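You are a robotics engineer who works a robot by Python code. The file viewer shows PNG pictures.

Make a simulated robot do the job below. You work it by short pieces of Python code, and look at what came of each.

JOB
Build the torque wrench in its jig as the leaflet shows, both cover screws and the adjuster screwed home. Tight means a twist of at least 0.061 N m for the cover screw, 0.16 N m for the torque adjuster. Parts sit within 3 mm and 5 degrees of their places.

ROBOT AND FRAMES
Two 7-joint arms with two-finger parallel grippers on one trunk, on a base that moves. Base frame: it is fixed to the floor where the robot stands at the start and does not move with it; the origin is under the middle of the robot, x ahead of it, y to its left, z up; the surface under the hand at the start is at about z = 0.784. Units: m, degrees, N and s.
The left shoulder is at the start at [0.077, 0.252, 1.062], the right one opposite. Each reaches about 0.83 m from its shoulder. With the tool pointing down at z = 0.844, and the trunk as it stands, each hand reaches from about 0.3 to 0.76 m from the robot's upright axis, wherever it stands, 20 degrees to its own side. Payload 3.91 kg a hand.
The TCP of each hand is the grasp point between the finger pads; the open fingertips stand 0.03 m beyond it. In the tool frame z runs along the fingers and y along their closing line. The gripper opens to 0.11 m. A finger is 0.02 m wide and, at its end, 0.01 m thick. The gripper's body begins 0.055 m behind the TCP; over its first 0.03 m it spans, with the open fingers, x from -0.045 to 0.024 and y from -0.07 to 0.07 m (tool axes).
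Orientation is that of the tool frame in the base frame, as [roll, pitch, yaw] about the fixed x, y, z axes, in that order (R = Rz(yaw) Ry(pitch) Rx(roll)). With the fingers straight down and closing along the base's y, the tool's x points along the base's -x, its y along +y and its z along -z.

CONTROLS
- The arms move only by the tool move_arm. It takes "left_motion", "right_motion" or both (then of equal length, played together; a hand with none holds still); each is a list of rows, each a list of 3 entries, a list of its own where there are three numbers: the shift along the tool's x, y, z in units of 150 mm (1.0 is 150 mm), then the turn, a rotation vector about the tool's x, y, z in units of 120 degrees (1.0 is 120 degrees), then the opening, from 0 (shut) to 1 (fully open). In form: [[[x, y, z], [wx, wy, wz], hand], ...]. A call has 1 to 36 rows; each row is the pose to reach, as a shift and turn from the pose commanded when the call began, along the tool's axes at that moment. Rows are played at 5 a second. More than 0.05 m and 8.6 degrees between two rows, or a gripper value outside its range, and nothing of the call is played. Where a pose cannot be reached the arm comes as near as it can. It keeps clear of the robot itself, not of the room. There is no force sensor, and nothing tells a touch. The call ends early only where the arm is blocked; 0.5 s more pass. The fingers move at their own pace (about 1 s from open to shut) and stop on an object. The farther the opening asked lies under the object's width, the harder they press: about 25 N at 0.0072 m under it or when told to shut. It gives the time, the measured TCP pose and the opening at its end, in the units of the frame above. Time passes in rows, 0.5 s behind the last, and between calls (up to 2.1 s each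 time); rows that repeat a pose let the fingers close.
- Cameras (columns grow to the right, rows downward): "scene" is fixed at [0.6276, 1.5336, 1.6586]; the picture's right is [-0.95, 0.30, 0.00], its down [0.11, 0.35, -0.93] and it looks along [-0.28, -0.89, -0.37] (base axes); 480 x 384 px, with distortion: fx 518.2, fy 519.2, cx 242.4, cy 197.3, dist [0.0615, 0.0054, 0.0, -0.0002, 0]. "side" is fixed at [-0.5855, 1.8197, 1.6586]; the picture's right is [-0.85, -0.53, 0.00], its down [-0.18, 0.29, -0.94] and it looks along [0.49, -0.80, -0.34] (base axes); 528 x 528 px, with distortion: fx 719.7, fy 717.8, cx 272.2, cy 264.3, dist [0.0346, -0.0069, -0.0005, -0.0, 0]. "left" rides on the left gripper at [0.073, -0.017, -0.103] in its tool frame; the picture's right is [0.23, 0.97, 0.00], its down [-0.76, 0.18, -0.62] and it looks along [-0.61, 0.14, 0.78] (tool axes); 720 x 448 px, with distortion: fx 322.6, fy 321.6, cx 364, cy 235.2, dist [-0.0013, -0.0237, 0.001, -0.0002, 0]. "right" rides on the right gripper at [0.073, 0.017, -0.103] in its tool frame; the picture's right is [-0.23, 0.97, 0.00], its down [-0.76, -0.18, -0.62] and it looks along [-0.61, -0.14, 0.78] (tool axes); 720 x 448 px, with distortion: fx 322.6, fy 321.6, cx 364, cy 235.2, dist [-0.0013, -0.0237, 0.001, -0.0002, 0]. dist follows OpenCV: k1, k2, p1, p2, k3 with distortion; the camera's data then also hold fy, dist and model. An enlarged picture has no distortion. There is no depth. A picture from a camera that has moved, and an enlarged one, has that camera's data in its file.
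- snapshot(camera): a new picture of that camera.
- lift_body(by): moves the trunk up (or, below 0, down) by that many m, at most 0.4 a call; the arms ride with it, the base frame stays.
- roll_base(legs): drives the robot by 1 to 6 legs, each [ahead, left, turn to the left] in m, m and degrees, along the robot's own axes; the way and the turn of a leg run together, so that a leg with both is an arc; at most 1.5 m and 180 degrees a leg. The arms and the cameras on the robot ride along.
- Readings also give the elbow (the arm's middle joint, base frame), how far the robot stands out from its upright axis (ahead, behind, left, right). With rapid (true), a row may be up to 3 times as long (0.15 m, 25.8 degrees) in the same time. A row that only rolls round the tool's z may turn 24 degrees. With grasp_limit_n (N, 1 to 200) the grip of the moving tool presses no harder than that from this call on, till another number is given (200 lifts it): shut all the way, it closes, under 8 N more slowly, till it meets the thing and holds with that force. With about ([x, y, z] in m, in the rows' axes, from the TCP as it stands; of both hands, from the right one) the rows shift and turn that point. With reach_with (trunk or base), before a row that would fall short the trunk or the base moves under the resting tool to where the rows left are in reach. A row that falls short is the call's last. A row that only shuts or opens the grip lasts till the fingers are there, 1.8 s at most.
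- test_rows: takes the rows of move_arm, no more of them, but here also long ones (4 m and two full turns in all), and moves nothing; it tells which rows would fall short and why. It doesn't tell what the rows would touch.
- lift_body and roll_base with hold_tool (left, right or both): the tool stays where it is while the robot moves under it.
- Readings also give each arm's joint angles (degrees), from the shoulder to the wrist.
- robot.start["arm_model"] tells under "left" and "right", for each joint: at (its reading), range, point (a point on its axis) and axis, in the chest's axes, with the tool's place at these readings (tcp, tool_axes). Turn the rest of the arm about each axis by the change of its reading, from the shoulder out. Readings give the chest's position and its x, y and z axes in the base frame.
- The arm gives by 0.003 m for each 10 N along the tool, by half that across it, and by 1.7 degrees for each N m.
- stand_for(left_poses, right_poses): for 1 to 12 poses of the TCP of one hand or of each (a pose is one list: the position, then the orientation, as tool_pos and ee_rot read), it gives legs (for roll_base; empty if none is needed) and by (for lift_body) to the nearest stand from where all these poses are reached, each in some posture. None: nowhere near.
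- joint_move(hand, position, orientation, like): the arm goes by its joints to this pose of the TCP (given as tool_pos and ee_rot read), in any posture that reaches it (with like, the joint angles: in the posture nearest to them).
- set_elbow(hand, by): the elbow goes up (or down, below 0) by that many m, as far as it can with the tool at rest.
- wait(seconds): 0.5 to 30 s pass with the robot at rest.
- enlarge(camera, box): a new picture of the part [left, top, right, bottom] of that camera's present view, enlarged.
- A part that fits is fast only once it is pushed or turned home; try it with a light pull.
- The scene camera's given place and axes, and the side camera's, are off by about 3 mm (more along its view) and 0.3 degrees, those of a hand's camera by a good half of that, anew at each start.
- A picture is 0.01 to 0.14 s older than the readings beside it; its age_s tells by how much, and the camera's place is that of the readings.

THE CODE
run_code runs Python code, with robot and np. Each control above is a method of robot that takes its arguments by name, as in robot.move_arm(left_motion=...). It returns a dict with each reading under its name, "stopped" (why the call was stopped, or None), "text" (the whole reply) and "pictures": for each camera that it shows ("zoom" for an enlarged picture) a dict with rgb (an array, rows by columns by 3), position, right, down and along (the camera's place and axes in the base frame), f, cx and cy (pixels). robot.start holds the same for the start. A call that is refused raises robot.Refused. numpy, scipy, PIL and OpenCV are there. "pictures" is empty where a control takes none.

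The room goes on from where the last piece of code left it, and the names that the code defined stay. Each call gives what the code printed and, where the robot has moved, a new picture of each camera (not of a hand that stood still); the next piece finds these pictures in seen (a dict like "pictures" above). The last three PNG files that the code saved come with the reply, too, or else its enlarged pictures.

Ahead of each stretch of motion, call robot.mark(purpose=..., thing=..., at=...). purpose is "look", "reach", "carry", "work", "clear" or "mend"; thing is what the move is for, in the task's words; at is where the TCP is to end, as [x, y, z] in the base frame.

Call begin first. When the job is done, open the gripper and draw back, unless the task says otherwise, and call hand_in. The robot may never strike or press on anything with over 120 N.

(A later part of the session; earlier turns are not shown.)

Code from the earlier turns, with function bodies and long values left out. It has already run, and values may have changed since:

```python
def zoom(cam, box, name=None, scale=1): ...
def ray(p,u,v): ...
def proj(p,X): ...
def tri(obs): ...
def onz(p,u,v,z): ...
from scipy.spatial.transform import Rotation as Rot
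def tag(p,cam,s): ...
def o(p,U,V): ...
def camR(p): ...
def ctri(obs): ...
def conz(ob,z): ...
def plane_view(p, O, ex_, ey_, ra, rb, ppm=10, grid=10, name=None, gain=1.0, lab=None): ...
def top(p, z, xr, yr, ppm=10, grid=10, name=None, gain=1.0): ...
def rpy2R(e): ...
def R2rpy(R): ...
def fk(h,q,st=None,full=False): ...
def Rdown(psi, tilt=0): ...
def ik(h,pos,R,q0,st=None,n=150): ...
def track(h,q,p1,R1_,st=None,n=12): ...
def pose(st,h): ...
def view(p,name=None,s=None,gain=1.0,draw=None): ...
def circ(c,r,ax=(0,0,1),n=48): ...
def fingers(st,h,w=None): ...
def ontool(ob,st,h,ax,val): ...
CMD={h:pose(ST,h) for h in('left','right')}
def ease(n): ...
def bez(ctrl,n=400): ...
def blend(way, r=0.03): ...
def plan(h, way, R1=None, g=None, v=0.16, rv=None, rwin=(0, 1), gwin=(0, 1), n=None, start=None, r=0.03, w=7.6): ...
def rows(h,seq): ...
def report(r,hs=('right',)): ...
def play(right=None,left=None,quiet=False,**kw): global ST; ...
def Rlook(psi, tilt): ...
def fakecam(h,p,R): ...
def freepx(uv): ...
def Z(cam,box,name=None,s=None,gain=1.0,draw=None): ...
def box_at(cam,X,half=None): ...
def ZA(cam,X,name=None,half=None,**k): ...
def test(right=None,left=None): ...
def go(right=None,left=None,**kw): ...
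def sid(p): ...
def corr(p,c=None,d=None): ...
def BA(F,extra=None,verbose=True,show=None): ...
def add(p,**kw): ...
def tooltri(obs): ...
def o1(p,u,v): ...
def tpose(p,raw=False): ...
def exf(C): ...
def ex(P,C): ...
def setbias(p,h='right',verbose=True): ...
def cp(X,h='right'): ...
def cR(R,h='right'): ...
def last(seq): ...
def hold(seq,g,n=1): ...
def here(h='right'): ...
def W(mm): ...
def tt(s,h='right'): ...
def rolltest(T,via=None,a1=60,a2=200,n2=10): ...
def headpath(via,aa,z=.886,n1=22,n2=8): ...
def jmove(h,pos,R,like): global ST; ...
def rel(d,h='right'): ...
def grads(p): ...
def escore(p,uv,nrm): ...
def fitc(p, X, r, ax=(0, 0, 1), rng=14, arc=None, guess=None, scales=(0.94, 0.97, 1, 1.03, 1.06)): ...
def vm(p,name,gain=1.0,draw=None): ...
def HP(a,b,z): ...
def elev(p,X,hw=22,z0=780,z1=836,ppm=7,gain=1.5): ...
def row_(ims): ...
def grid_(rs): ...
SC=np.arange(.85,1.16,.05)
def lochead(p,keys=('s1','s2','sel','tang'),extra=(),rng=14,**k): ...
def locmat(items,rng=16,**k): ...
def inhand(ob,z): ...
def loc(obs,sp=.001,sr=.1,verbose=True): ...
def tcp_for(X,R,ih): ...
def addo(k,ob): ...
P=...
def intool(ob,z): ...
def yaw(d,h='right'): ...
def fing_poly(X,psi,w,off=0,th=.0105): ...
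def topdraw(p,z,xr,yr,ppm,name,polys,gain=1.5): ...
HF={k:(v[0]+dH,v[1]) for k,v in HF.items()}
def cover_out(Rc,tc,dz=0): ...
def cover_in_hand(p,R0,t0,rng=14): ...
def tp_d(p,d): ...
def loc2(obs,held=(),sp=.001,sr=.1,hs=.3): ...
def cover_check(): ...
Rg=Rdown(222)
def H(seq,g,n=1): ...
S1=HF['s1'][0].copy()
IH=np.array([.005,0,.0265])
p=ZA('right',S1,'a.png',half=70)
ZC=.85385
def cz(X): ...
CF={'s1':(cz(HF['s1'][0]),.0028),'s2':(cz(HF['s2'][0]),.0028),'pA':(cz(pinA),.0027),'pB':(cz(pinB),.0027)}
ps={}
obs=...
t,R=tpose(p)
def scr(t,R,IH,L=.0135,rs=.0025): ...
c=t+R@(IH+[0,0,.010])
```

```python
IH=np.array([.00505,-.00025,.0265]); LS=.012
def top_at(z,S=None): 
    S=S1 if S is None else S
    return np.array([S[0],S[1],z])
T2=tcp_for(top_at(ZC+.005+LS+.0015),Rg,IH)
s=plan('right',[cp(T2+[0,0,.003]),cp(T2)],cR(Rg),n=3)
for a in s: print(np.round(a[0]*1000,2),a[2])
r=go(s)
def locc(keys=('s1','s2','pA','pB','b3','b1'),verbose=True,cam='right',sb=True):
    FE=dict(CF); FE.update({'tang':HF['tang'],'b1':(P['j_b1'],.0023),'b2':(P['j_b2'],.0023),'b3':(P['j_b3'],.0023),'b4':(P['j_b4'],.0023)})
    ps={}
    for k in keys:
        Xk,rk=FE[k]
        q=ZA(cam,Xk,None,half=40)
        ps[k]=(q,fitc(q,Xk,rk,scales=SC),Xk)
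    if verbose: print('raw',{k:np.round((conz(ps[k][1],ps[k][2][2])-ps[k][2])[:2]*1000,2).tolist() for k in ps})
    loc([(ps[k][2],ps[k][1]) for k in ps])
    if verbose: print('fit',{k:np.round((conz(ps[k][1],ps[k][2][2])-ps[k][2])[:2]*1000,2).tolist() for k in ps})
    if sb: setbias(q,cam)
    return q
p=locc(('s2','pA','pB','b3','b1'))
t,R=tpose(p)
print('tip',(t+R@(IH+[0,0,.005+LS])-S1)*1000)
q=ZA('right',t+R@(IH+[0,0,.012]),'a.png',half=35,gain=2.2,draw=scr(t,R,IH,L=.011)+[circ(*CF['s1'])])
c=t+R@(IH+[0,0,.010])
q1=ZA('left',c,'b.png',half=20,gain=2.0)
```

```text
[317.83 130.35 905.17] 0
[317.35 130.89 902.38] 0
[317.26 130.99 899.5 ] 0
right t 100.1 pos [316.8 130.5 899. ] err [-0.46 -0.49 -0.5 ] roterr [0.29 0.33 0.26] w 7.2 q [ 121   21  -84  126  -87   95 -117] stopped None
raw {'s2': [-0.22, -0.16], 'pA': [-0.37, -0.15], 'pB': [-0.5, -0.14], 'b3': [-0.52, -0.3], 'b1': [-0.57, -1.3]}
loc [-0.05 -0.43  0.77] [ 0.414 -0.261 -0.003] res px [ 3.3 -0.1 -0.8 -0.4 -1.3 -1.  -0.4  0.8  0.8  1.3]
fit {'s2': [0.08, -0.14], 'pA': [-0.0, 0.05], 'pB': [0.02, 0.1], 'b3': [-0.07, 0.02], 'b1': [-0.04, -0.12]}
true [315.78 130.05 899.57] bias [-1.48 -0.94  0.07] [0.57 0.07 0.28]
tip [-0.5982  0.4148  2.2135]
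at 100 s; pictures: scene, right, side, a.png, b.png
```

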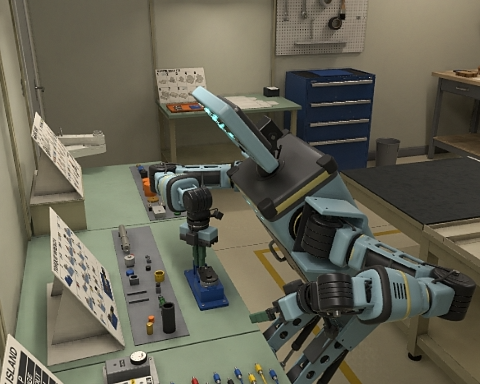

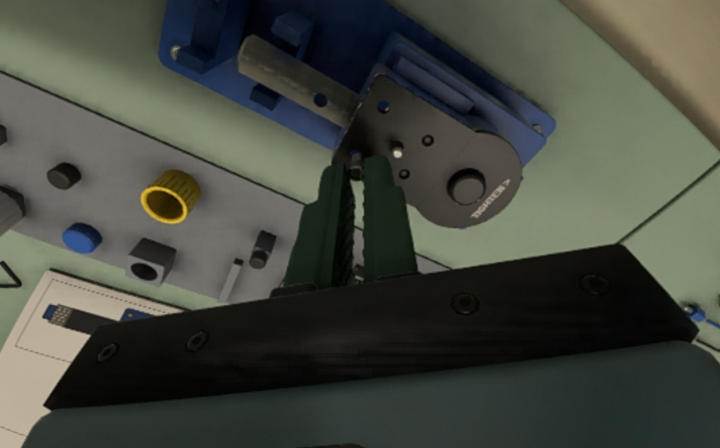

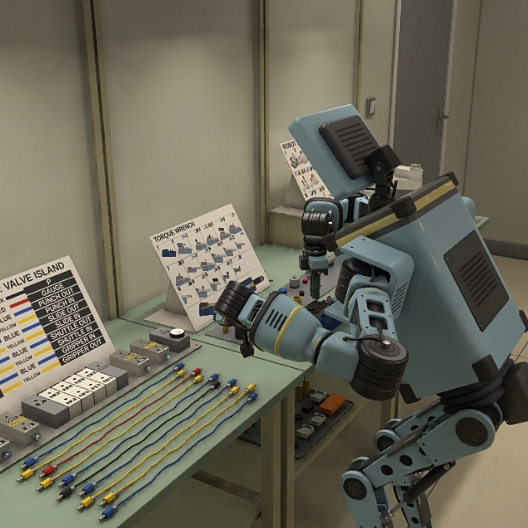

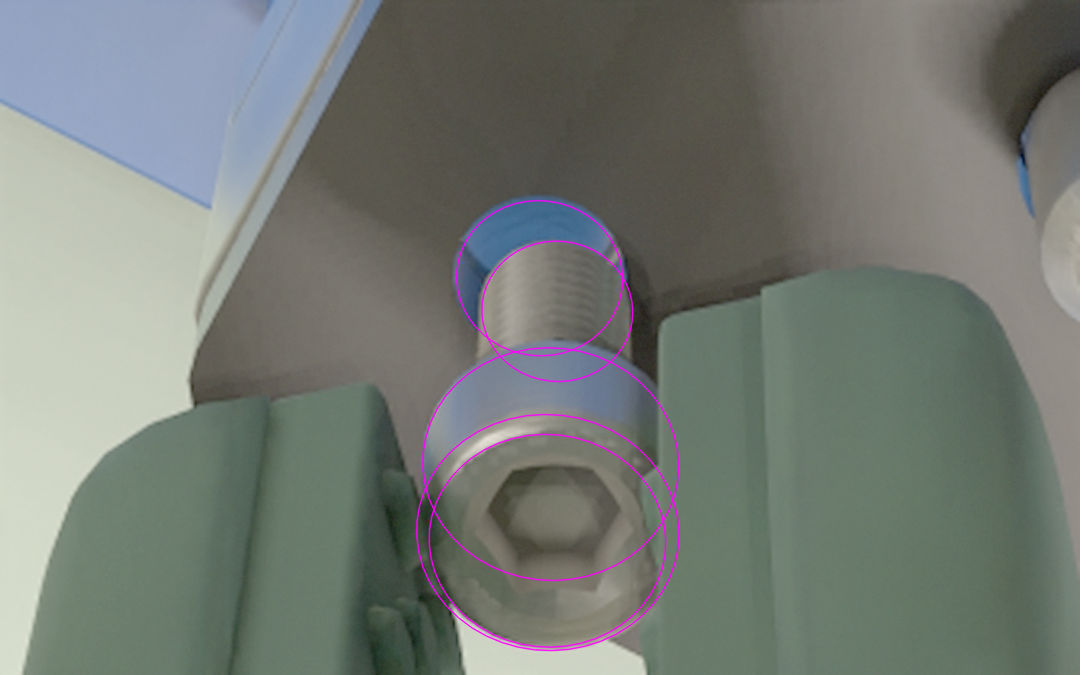

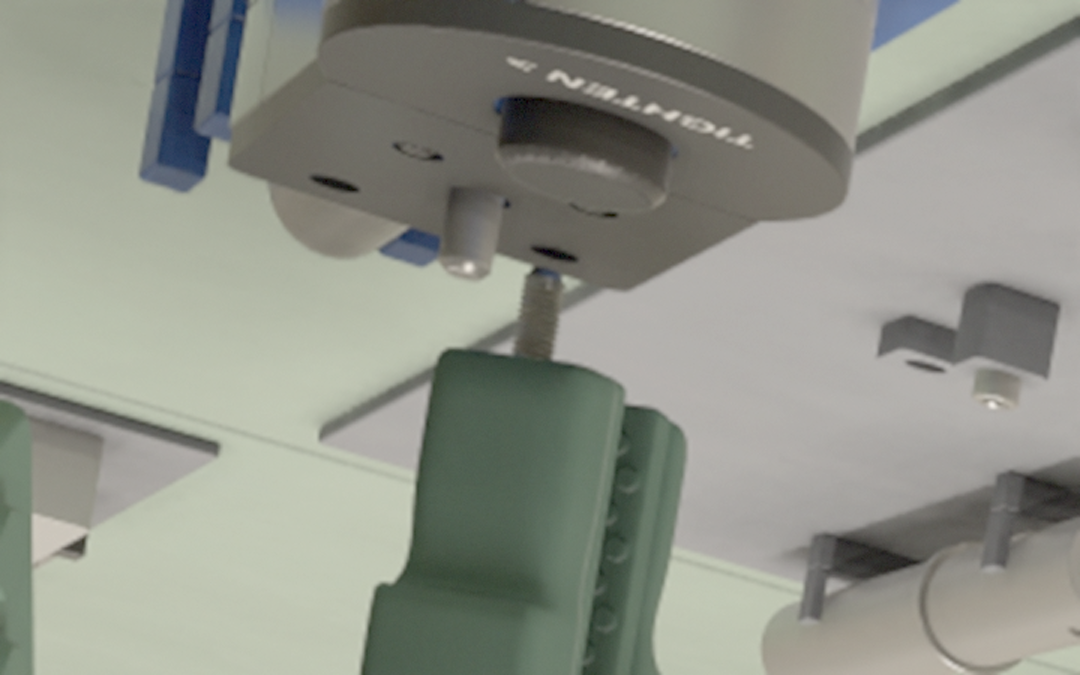

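```python
Ta=tcp_for(top_at(ZC+.005+LS+.0012),Rg,IH)
Tb=tcp_for(top_at(ZC+.005+LS-.007),Rg,IH)
s=[(cp(Ta),cR(Rg),0)]*2+[(cp(Ta+(Tb-Ta)*f),cR(Rg),0) for f in (.25,.5,.75,1)]
for a in s: print(np.round(a[0]*1000,2),a[2])
r=go(s)
p=locc(('s2','pA','b3','b1'),sb=False)
t,R=tpose(p)
print('tip',(t+R@(IH+[0,0,.005+LS])-S1)*1000)
q=ZA('right',t+R@(IH+[0,0,.012]),'a.png',half=35,gain=2.2,draw=scr(t,R,IH,L=.011)+[circ(*CF['s1'])])
q1=ZA('left',c,'b.png',half=20,gain=2.0)
```

```text
[317.85 130.69 898.48] 0
[317.85 130.69 898.48] 0
[317.85 130.69 896.43] 0
[317.85 130.69 894.38] 0
[317.85 130.69 892.33] 0
[317.85 130.69 890.28] 0
right t 101.6 pos [317.6 130.4 892.1] err [-0.25 -0.29  1.82] roterr [ 0.   -0.04 -0.12] w 7.2 q [ 120   21  -85  126  -89   95 -117] stopped None
raw {'s2': [-0.04, 0.53], 'pA': [0.2, 0.75], 'b3': [-0.46, -0.35], 'b1': [0.09, 0.61]}
loc [ 0.09 -0.37 -0.7 ] [ 0.163 -0.152  0.24 ] res px [ 0.1  0.5 -0.3 -2.9 -0.1  0.5  0.4  0.7]
fit {'s2': [-0.02, -0.02], 'pA': [0.12, 0.1], 'b3': [-0.03, 0.0], 'b1': [-0.02, -0.06]}
tip [ 2.0133  0.4178 -4.0605]
at 102 s; pictures: scene, right, side, a.png, b.png
```

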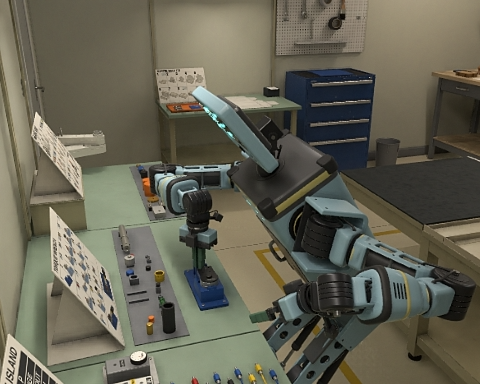

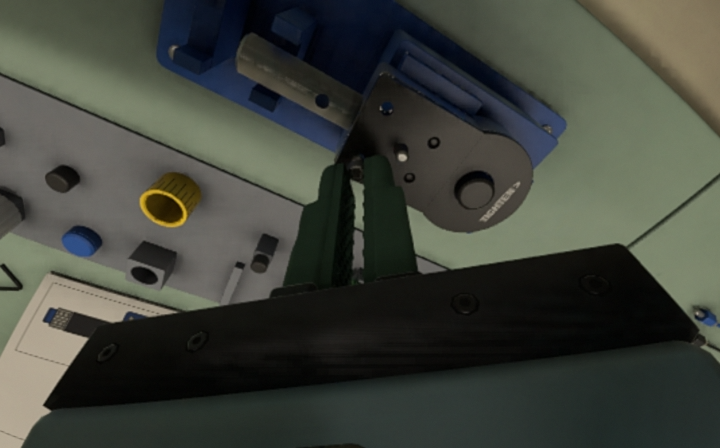

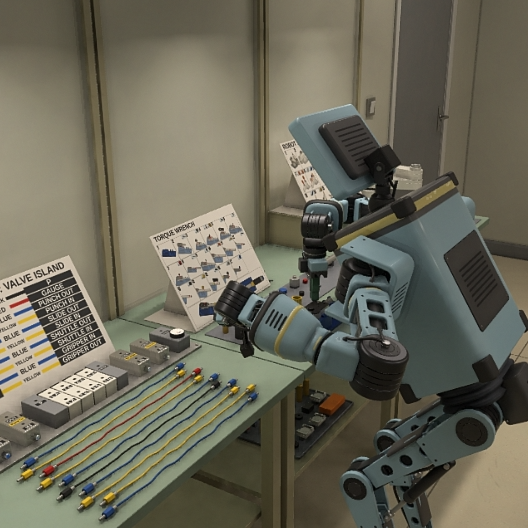

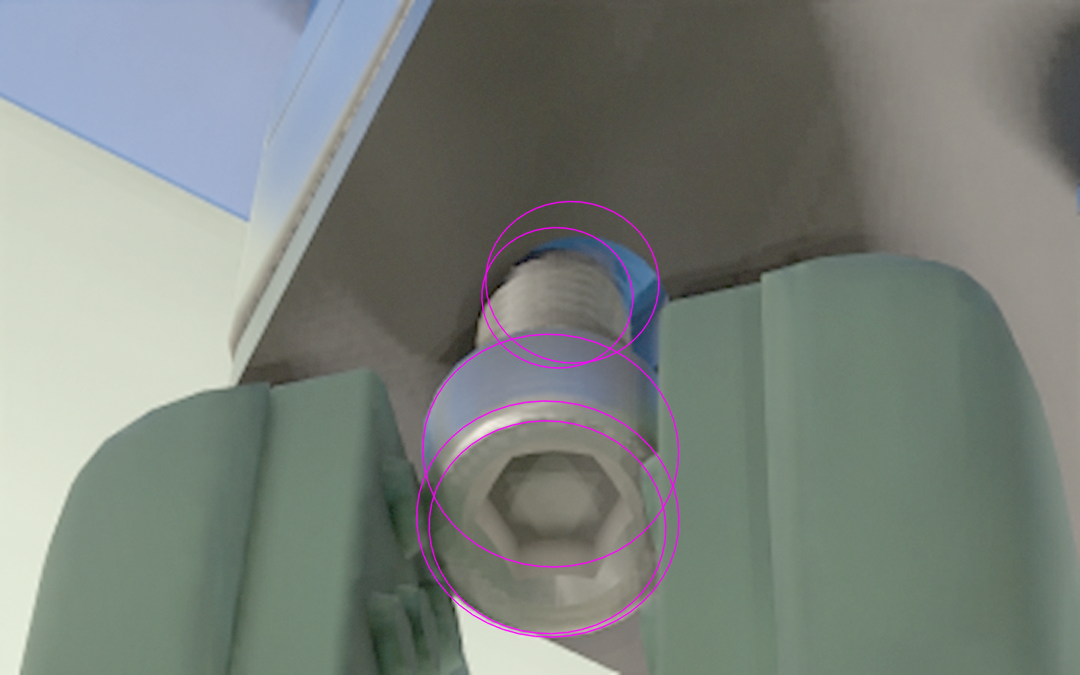

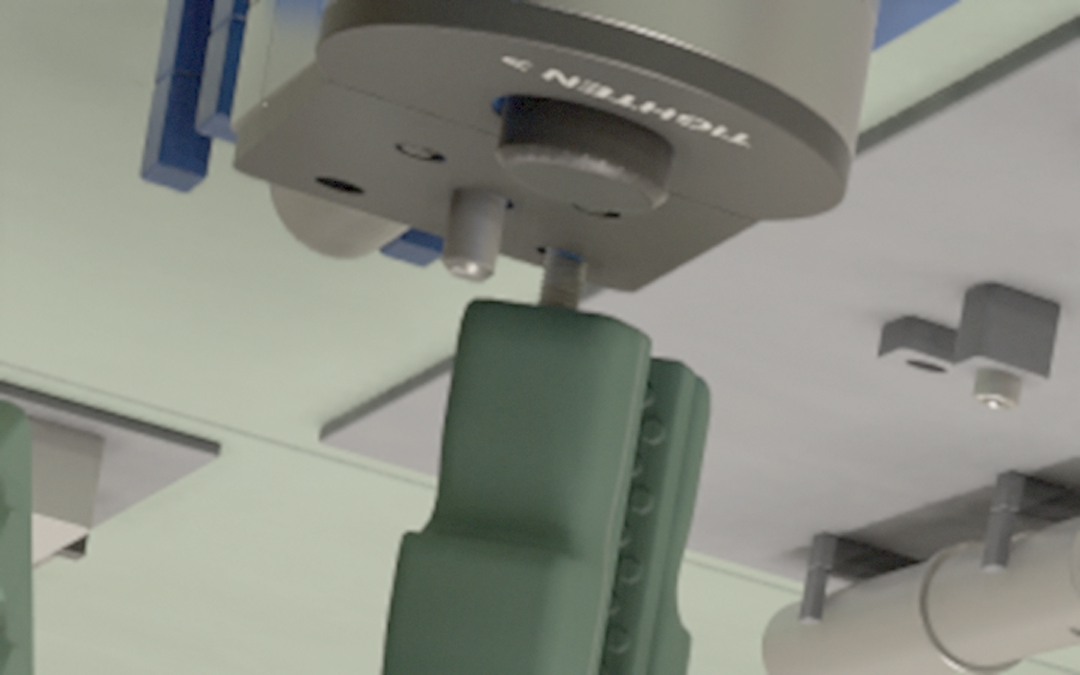

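```python
p0,R0=CMD['right']
s=[(p0+W([-.5,.2,.5]),R0,0),(p0+W([-1.0,.4,.5]),R0,0),(p0+W([-1.0,.4,0]),R0,0)]
r=go(s)
p=locc(('s2','pA','b3','b1'),sb=False)
t,R=tpose(p)
print('tip',(t+R@(IH+[0,0,.005+LS])-S1)*1000)
q=ZA('right',t+R@(IH+[0,0,.012]),'a.png',half=35,gain=2.2,draw=scr(t,R,IH,L=.011)+[circ(*CF['s1'])])
q1=ZA('left',c,'b.png',half=20,gain=2.0)
```

```text
Traceback (most recent call last):
  File "code103", line 2, in <module>
    s=[(p0+W([-.5,.2,.5]),R0,0),(p0+W([-1.0,.4,.5]),R0,0),(p0+W([-1.0,.4,0]),R0,0)]
           ~^^^^^^^^^^^^^
  File "code28", line 10, in W
    def W(mm): return mm/110.
                      ~~^~~~~
TypeError: unsupported operand type(s) for /: 'list' and 'float'
at 102 s; pictures: none, as the robot has not moved
```

```python
def mm(*v): return np.array(v,float)/1000
p0,R0=CMD['right']
s=[(p0+mm(-.5,.2,.5),R0,0),(p0+mm(-1.0,.4,.5),R0,0),(p0+mm(-1.0,.4,0),R0,0)]
r=go(s)
p=locc(('s2','pA','b3','b1'),sb=False)
t,R=tpose(p)
print('tip',(t+R@(IH+[0,0,.005+LS])-S1)*1000)
q=ZA('right',t+R@(IH+[0,0,.012]),'a.png',half=35,gain=2.2,draw=scr(t,R,IH,L=.011)+[circ(*CF['s1'])])
q1=ZA('left',c,'b.png',half=20,gain=2.0)
```

```text
right t 102.6 pos [317.  130.6 889.3] err [ 0.15 -0.49 -0.98] roterr [0.01 0.1  0.08] w 7.1 q [ 120   21  -85  126  -89   95 -116] stopped None
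raw {'s2': [0.24, 0.93], 'pA': [0.27, 1.11], 'b3': [-0.2, -0.73], 'b1': [-0.5, -0.29]}
loc [-0.42 -1.21 -0.43] [ 0.745 -0.624  0.107] res px [ 0.8  0.2 -1.3 -2.5 -0.3  0.7  0.6  1.1]
fit {'s2': [0.01, -0.04], 'pA': [0.08, 0.14], 'b3': [-0.05, 0.01], 'b1': [-0.04, -0.1]}
tip [ 0.6586  1.4144 -6.0214]
at 103 s; pictures: scene, side, a.png, b.png
```

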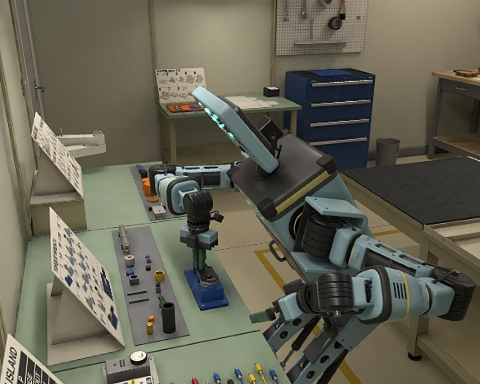

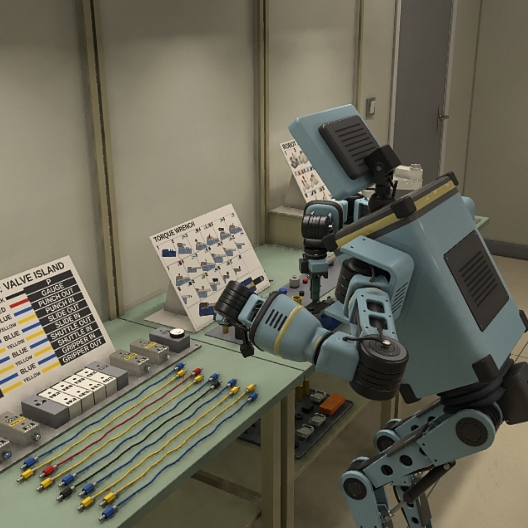

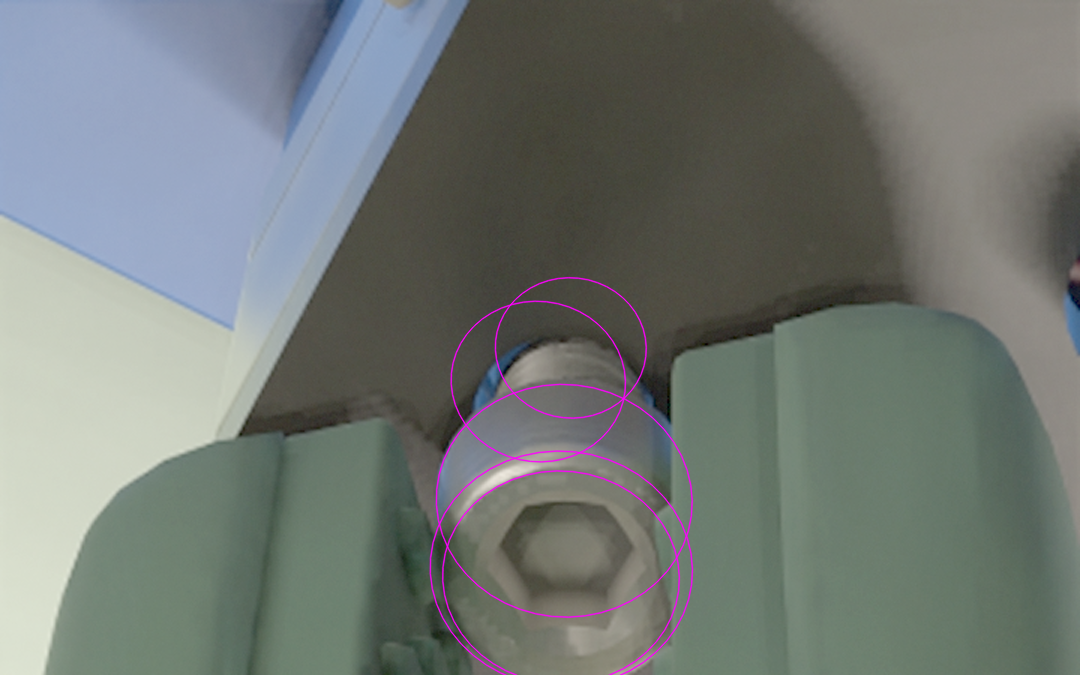

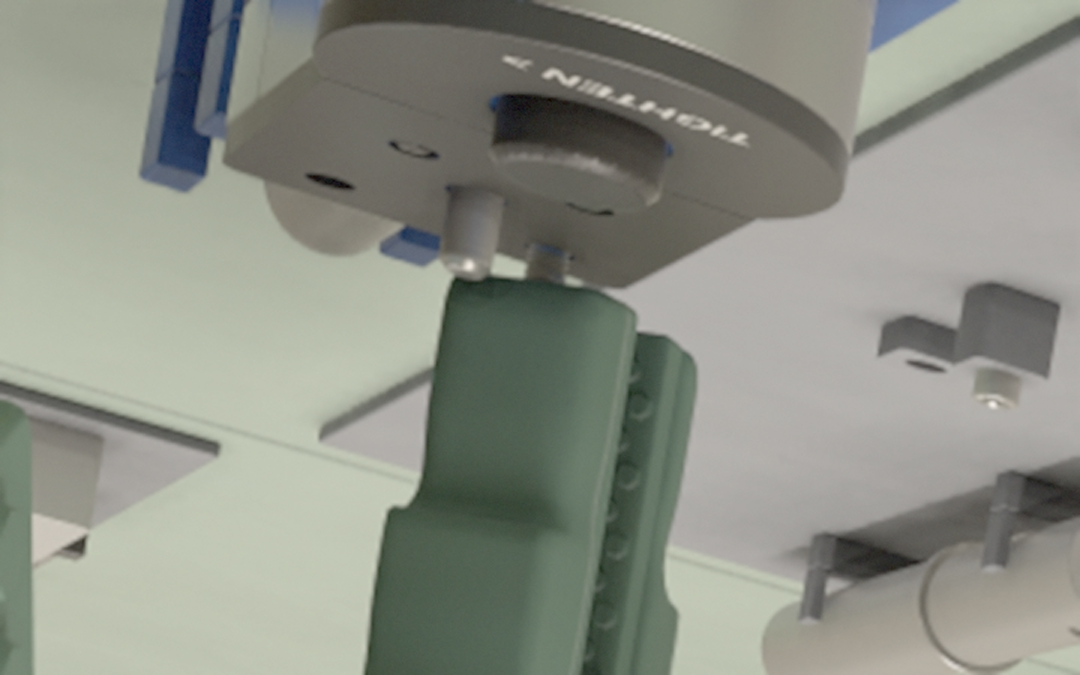

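```python
p0,R0=CMD['right']
s=[(p0+mm(.1,-.15,-1.2),R0,0),(p0+mm(.2,-.3,-2.4),R0,0),(p0+mm(.2,-.3,-3.6),R0,0)]
r=go(s)
STAT={'b1':(P['j_b1'],.0023),'b2':(P['j_b2'],.0023),'b3':(P['j_b3'],.0023),'b4':(P['j_b4'],.0023),'pin':(P['pin'],.0049),'gstand':(P['gstand'],.0104),'ring':(P['ring'],.0152),'puck':(P['puck'],.0072)}
def locs(keys,cam='right',sb=True,verbose=True,sp=.001,sr=.1):
    ps={}
    for k in keys:
        Xk,rk=STAT[k]
        q=ZA(cam,Xk,None,half=max(40,int(rk*1000*3.2)))
        ps[k]=(q,fitc(q,Xk,rk,scales=SC),Xk)
    if verbose: print('raw',{k:np.round((conz(ps[k][1],ps[k][2][2])-ps[k][2])[:2]*1000,2).tolist() for k in ps})
    loc([(ps[k][2],ps[k][1]) for k in ps],sp=sp,sr=sr)
    if verbose: print('fit',{k:np.round((conz(ps[k][1],ps[k][2][2])-ps[k][2])[:2]*1000,2).tolist() for k in ps})
    if sb: setbias(q,cam)
    return q
def meas(X,r,cam='right',half=40,**k):
    q=ZA(cam,X,None,half=half); ob=fitc(q,X,r,scales=SC,**k)
    return conz(ob,X[2])
p=locs(('b1','b3','pin','gstand','ring'),sb=False)
for k in ('s2','pA'): print(k,np.round((meas(*CF[k])-CF[k][0])*1000,2))
print('tang',np.round((meas(*HF['tang'])-HF['tang'][0])*1000,2))
t,R=tpose(p)
print('tip',(t+R@(IH+[0,0,.005+LS])-S1)*1000)
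q=ZA('right',t+R@(IH+[0,0,.0]),'a.png',half=35,gain=2.2,draw=scr(t,R,IH,L=.011)+[circ(*CF['s1'])])
q1=ZA('left',S1,'b.png',half=20,gain=2.0)
```

```text
right t 103.4 pos [316.7 130.5 888.9] err [-0.35 -0.29  2.22] roterr [-0.06  0.03  0.08] w 7.1 q [ 120   21  -85  126  -89   95 -116] stopped None
raw {'b1': [-0.14, 0.1], 'b3': [0.27, -0.89], 'pin': [1.73, -0.23], 'gstand': [0.87, -0.74], 'ring': [0.92, -1.21]}
dropped [0.446  0.1095 0.8155]
dropped [0.4297 0.0363 0.8098]
loc [ 0.06  0.55 -0.9 ] [-0.005 -0.055 -0.024] res px [-0.2  0.1  0.1 -0.3  0.1  0.3]
fit {'b1': [-0.01, 0.01], 'b3': [0.02, -0.0], 'pin': [0.98, 0.22], 'gstand': [-0.04, -0.01], 'ring': [0.24, -0.44]}
s2 [-0.7   0.38  0.  ]
pA [-0.61  0.46  0.  ]
tang [-0.35  0.63  0.  ]
tip [-0.3897  0.7056 -8.226 ]
at 103 s; pictures: scene, side, a.png, b.png
```

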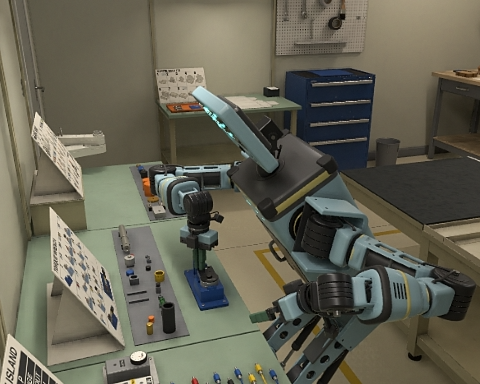

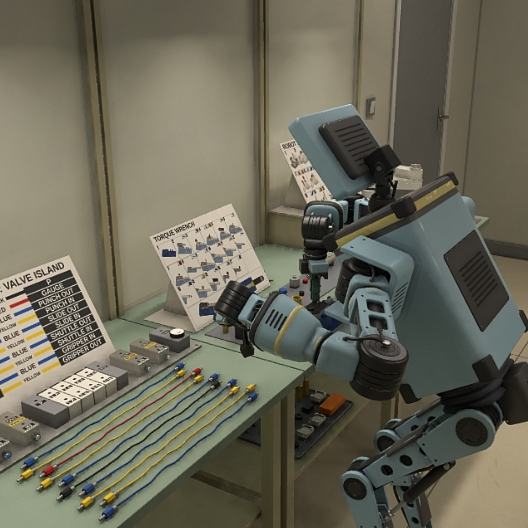

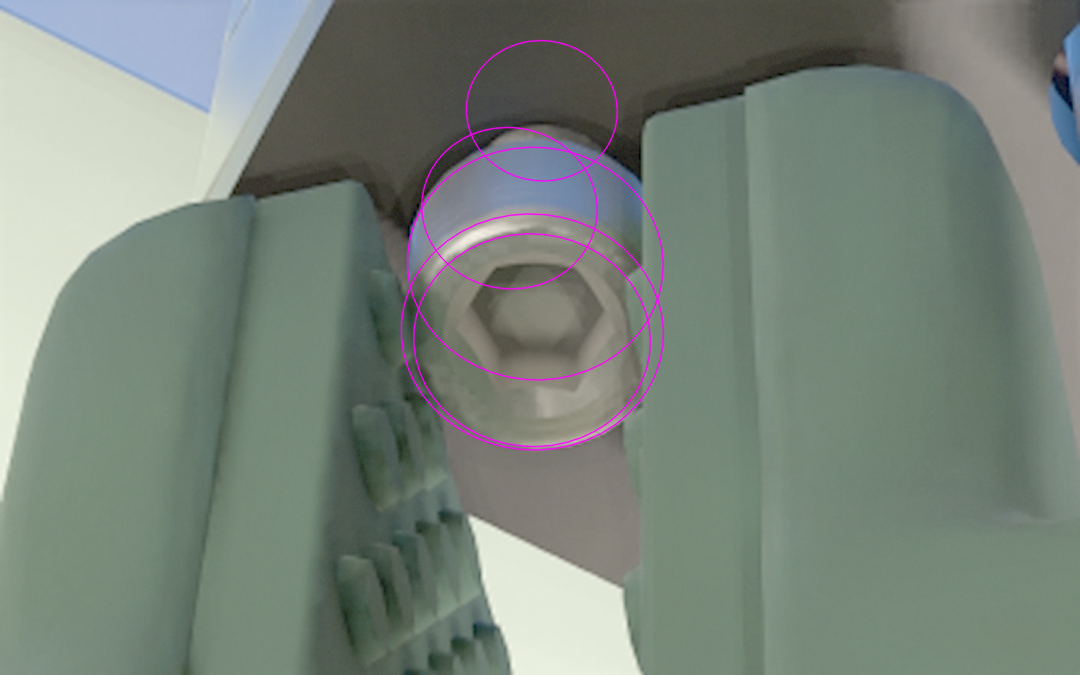

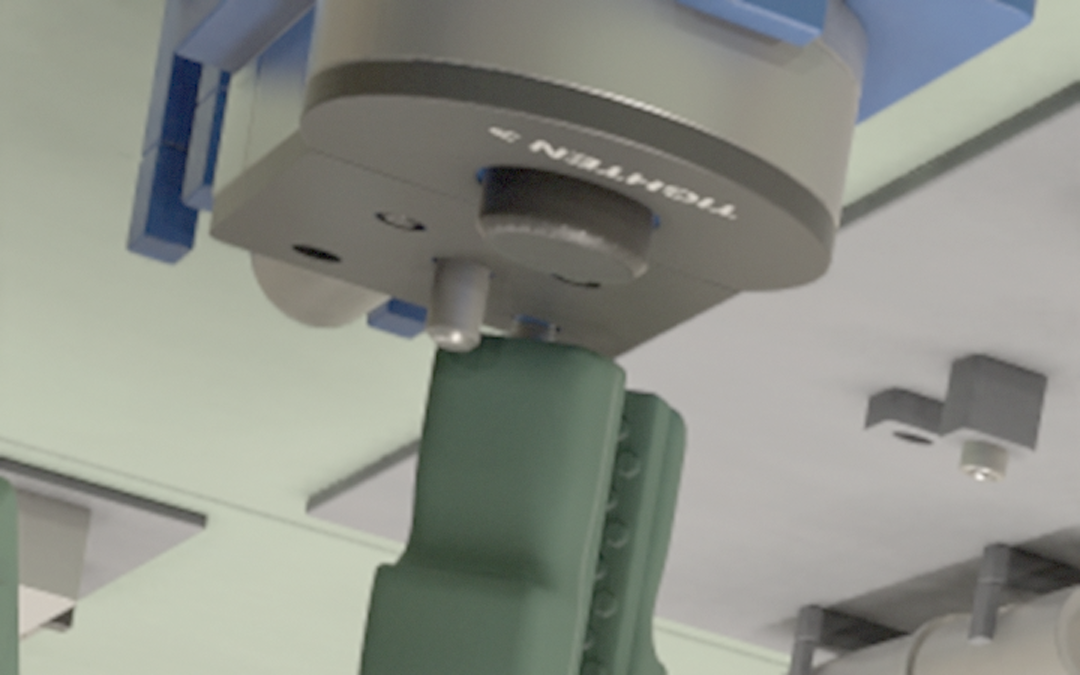

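```python
def Rz_(d): return Rot.from_rotvec([0,0,np.radians(d)]).as_matrix()
def stroke(deg,dz=0,g=0,step=15,ih=None,start=None,h='right',dxy=(0,0)):
    ih=IH if ih is None else ih
    p0,R0=(CMD[h] if start is None else start[:2])
    n=int(np.ceil(abs(deg)/step))+1
    w=np.ones(n); w[0]=w[-1]=.5; f=np.cumsum(w)/w.sum()
    out=[]
    for a in f:
        R=R0@Rz_(deg*a)
        out.append((p0+R0@ih-R@ih+np.array([dxy[0],dxy[1],dz])*a,R,g))
    return out
robot.mark(purpose='work',thing='cover screw',at=[float(v) for v in tcp_for(top_at(ZC+.005),Rdown(42),IH)])
s=stroke(180,dz=0)
print(len(s)); 
try:
    r=go(s)
except robot.Refused as e: print('refused',e)
q1=ZA('left',S1,'b.png',half=20,gain=2.0)
t,R=tpose(ZA('right',S1,None,half=40))
q=ZA('right',t+R@IH,'a.png',half=35,gain=2.2,draw=scr(t,R,IH,L=.011)[:3])
```

```text
13
right t 106.5 pos [309.4 123.6 888.6] err [-0.44 -0.09  1.86] roterr [0.16 0.23 0.08] w 7.1 q [122  22 -86 128 -88  94  65] stopped None
at 106 s; pictures: scene, right, side, b.png, a.png
```

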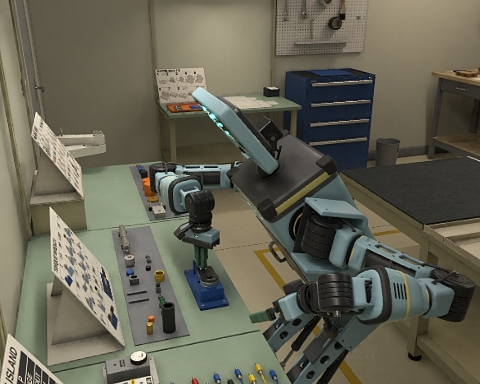

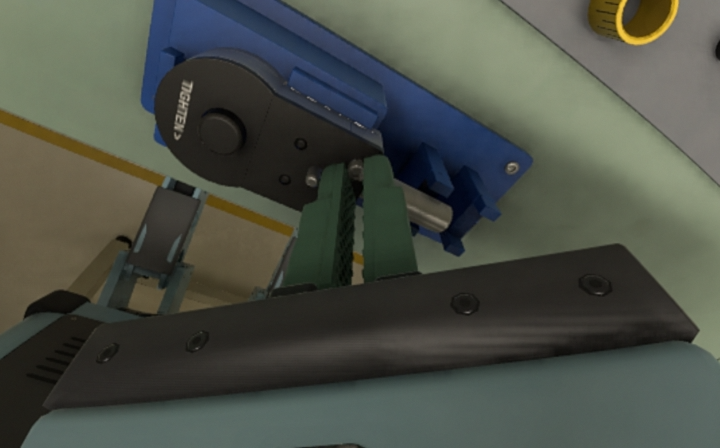

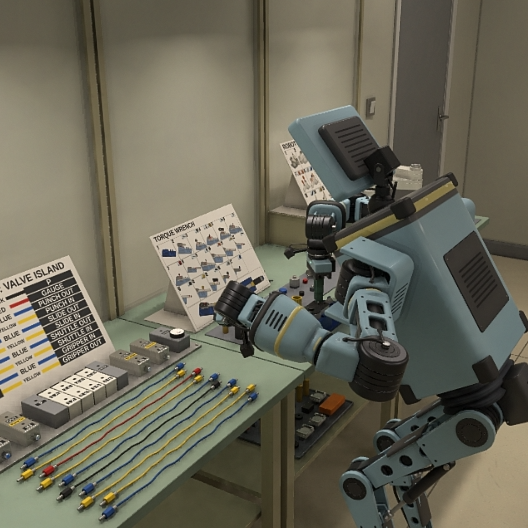

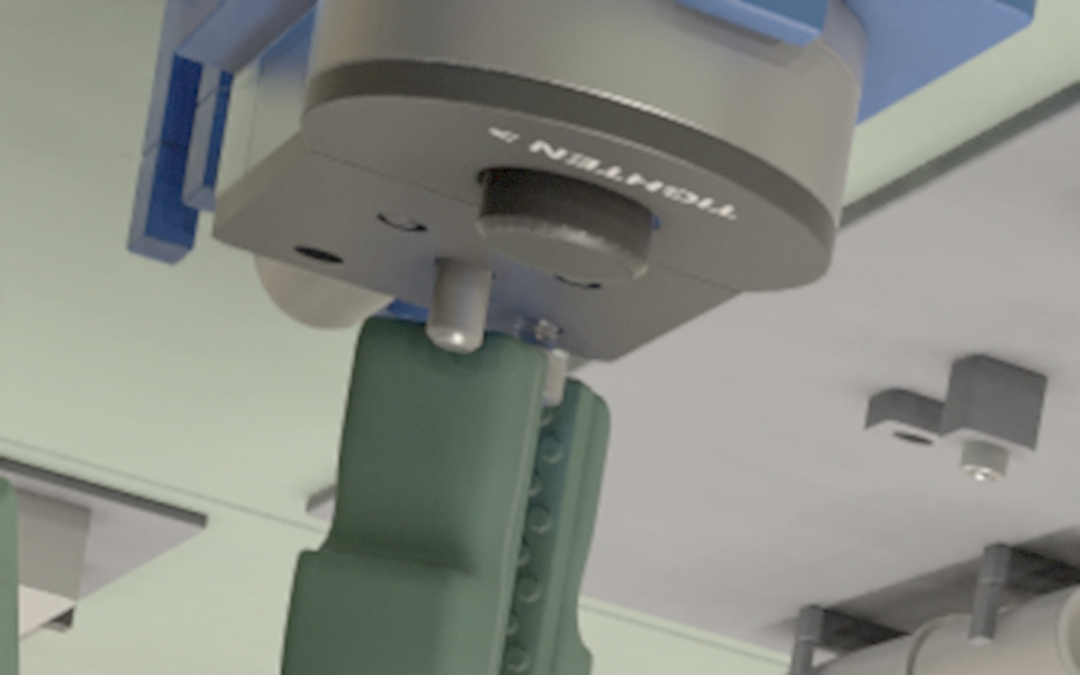

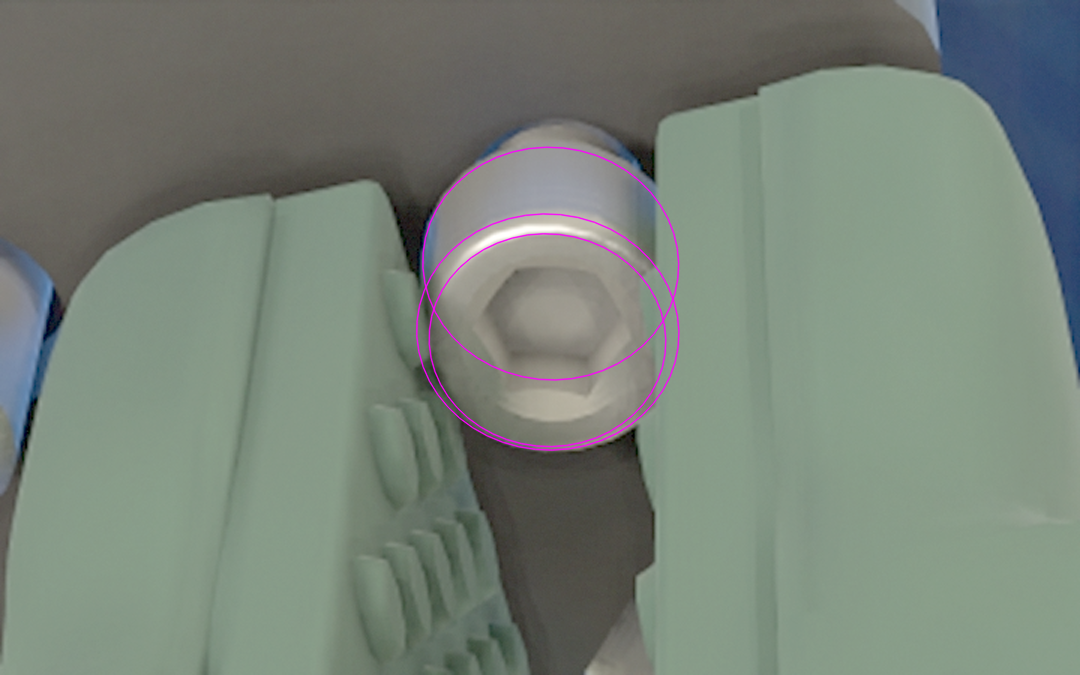

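```python
q1=ZA('left',S1+[0,0,.004],'b.png',half=10,gain=2.0,draw=[circ(S1+[0,0,z],.004) for z in (0,.003,.008)])
q2=ZA('scene',S1+[0,0,.004],'c.png',half=8,gain=2.0,draw=[circ(S1+[0,0,z],.004) for z in (0,.003,.008)])
p=locs(('b3','ring'),sb=False)
for k in ('pB','pA'): print(k,np.round((meas(*CF[k])-CF[k][0])*1000,2))
t,R=tpose(p)
print('tip',(t+R@(IH+[0,0,.005+LS])-S1)*1000)
```

```text
raw {'b3': [-0.02, -0.08], 'ring': [0.76, -0.36]}
loc [-0.3  -0.83 -1.36] [-0.017  0.072  0.082] res px [ 0.4  0.1 -0.4 -0.1]
fit {'b3': [-0.01, 0.04], 'ring': [0.01, -0.04]}
pB [-0.46  0.6   0.  ]
pA [-0.89  0.46  0.  ]
tip [-1.1924  0.3535 -8.5858]
at 106 s; pictures: b.png, c.png
```

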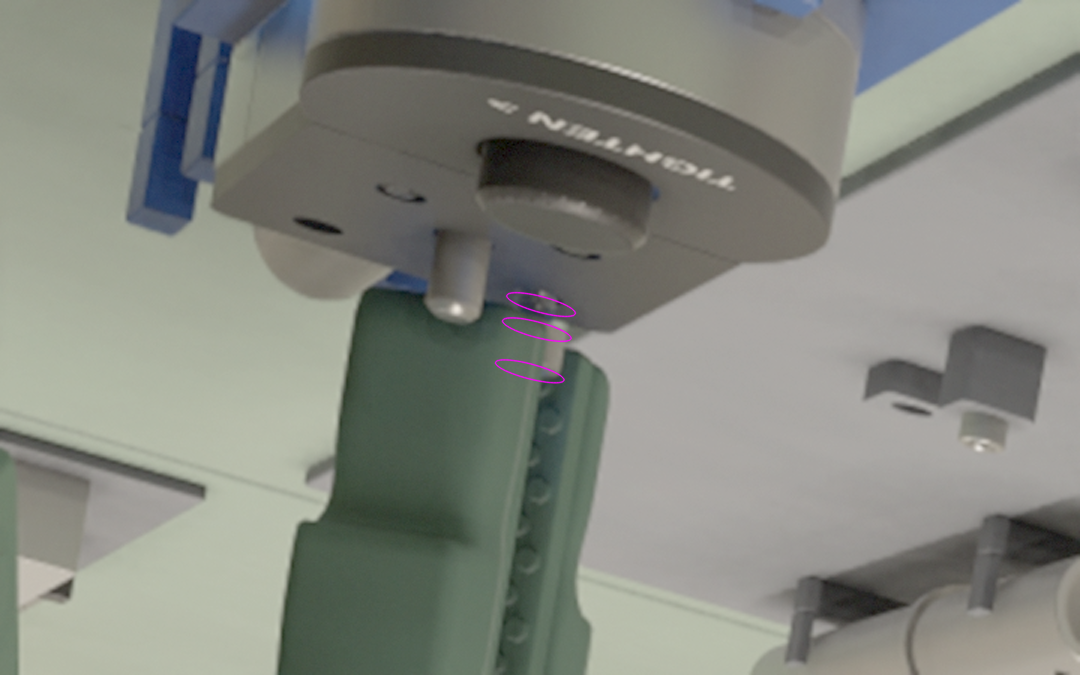

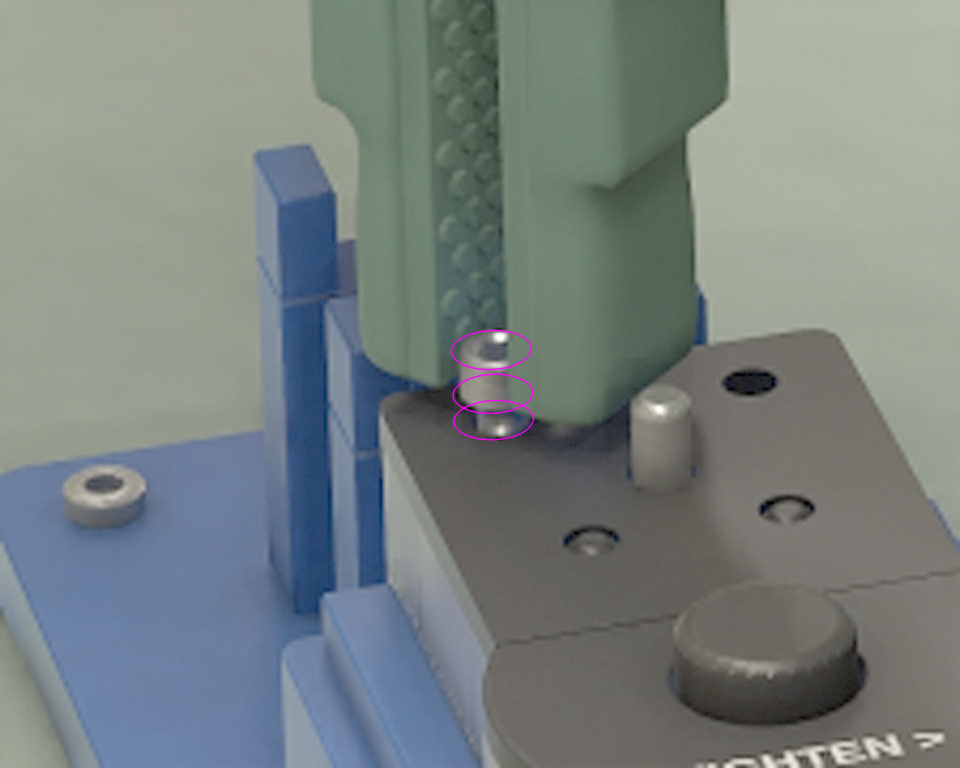

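```python
def back(deg,relax,up,w=10.4,down=None):
    # let go, lift, wind back counter-clockwise
    p0,R0=CMD['right']; g=w/110
    s=[(p0+[0,0,relax*.9],R0,0),(p0+[0,0,relax+.0004],R0,g),(p0+[0,0,relax+up*.8],R0,g)]
    st=(p0+[0,0,relax+up],R0)
    s+=stroke(-deg,g=g,step=23,start=st)
    return s
s=back(180,.0023,.0062)
r=go(s)
q1=ZA('left',S1+[0,0,.004],'b.png',half=10,gain=2.0,draw=[circ(S1+mm(-.6,.5,z),.004) for z in (0,3,8)])
t,R=tpose(ZA('right',S1,None,half=40))
q=ZA('right',t+R@(IH+[0,0,.006]),'a.png',half=45,gain=2.2,draw=scr(t,R,IH+[0,0,.0062],L=.011)[:3])
```

```text
Traceback (most recent call last):
  File "code108", line 9, in <module>
    r=go(s)
  File "code22", line 10, in go
    return play(right,left,**kw)
  File "code17", line 52, in play
    r=robot.move_arm(**{h+'_motion':rows(h,s[i:i+sz]) for h,s in seqs.items()},**kw)
Refused: row 6 steps farther than a row can; nothing moved
at 106 s; pictures: scene, side
```

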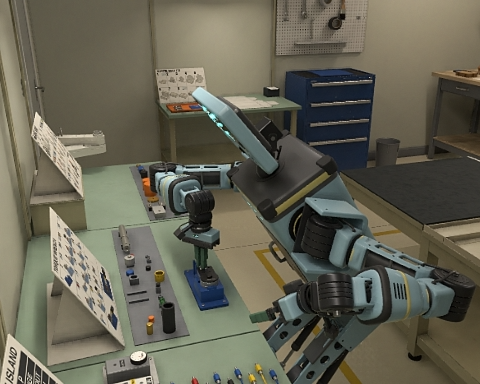

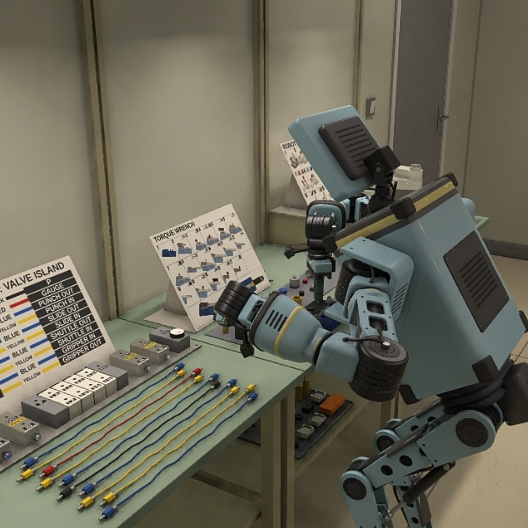

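```python
def back(deg,relax,up,w=10.4,step=20):
    p0,R0=CMD['right']; g=w/110
    s=[(p0+[0,0,relax*.9],R0,0),(p0+[0,0,relax+.0004],R0,g),(p0+[0,0,relax+up*.85],R0,g)]
    st=(p0+[0,0,relax+up],R0)
    s+=stroke(-deg,g=g,step=step,start=st)
    return s
for st_ in (20,18,15):
    try:
        s=back(180,.0023,.0062,step=st_); r=play(s); print(st_); break
    except robot.Refused as e: print(st_,e)
q1=ZA('left',S1+[0,0,.004],'b.png',half=10,gain=2.0,draw=[circ(S1+mm(-.6,.5,z),.004) for z in (0,3,8)])
t,R=tpose(ZA('right',S1,None,half=40))
q=ZA('right',t+R@(IH+[0,0,.006]),'a.png',half=45,gain=2.2,draw=scr(t,R,IH+[0,0,.0062],L=.011)[:3])
```

```text
right t 109.6 pos [317.  130.7 895.4] err [-0.05 -0.09  0.22] roterr [ 0.14 -0.05  0.28] w 10.2 q [ 120   21  -84  126  -88   96 -116] stopped None
20
at 110 s; pictures: scene, right, side, b.png, a.png
```

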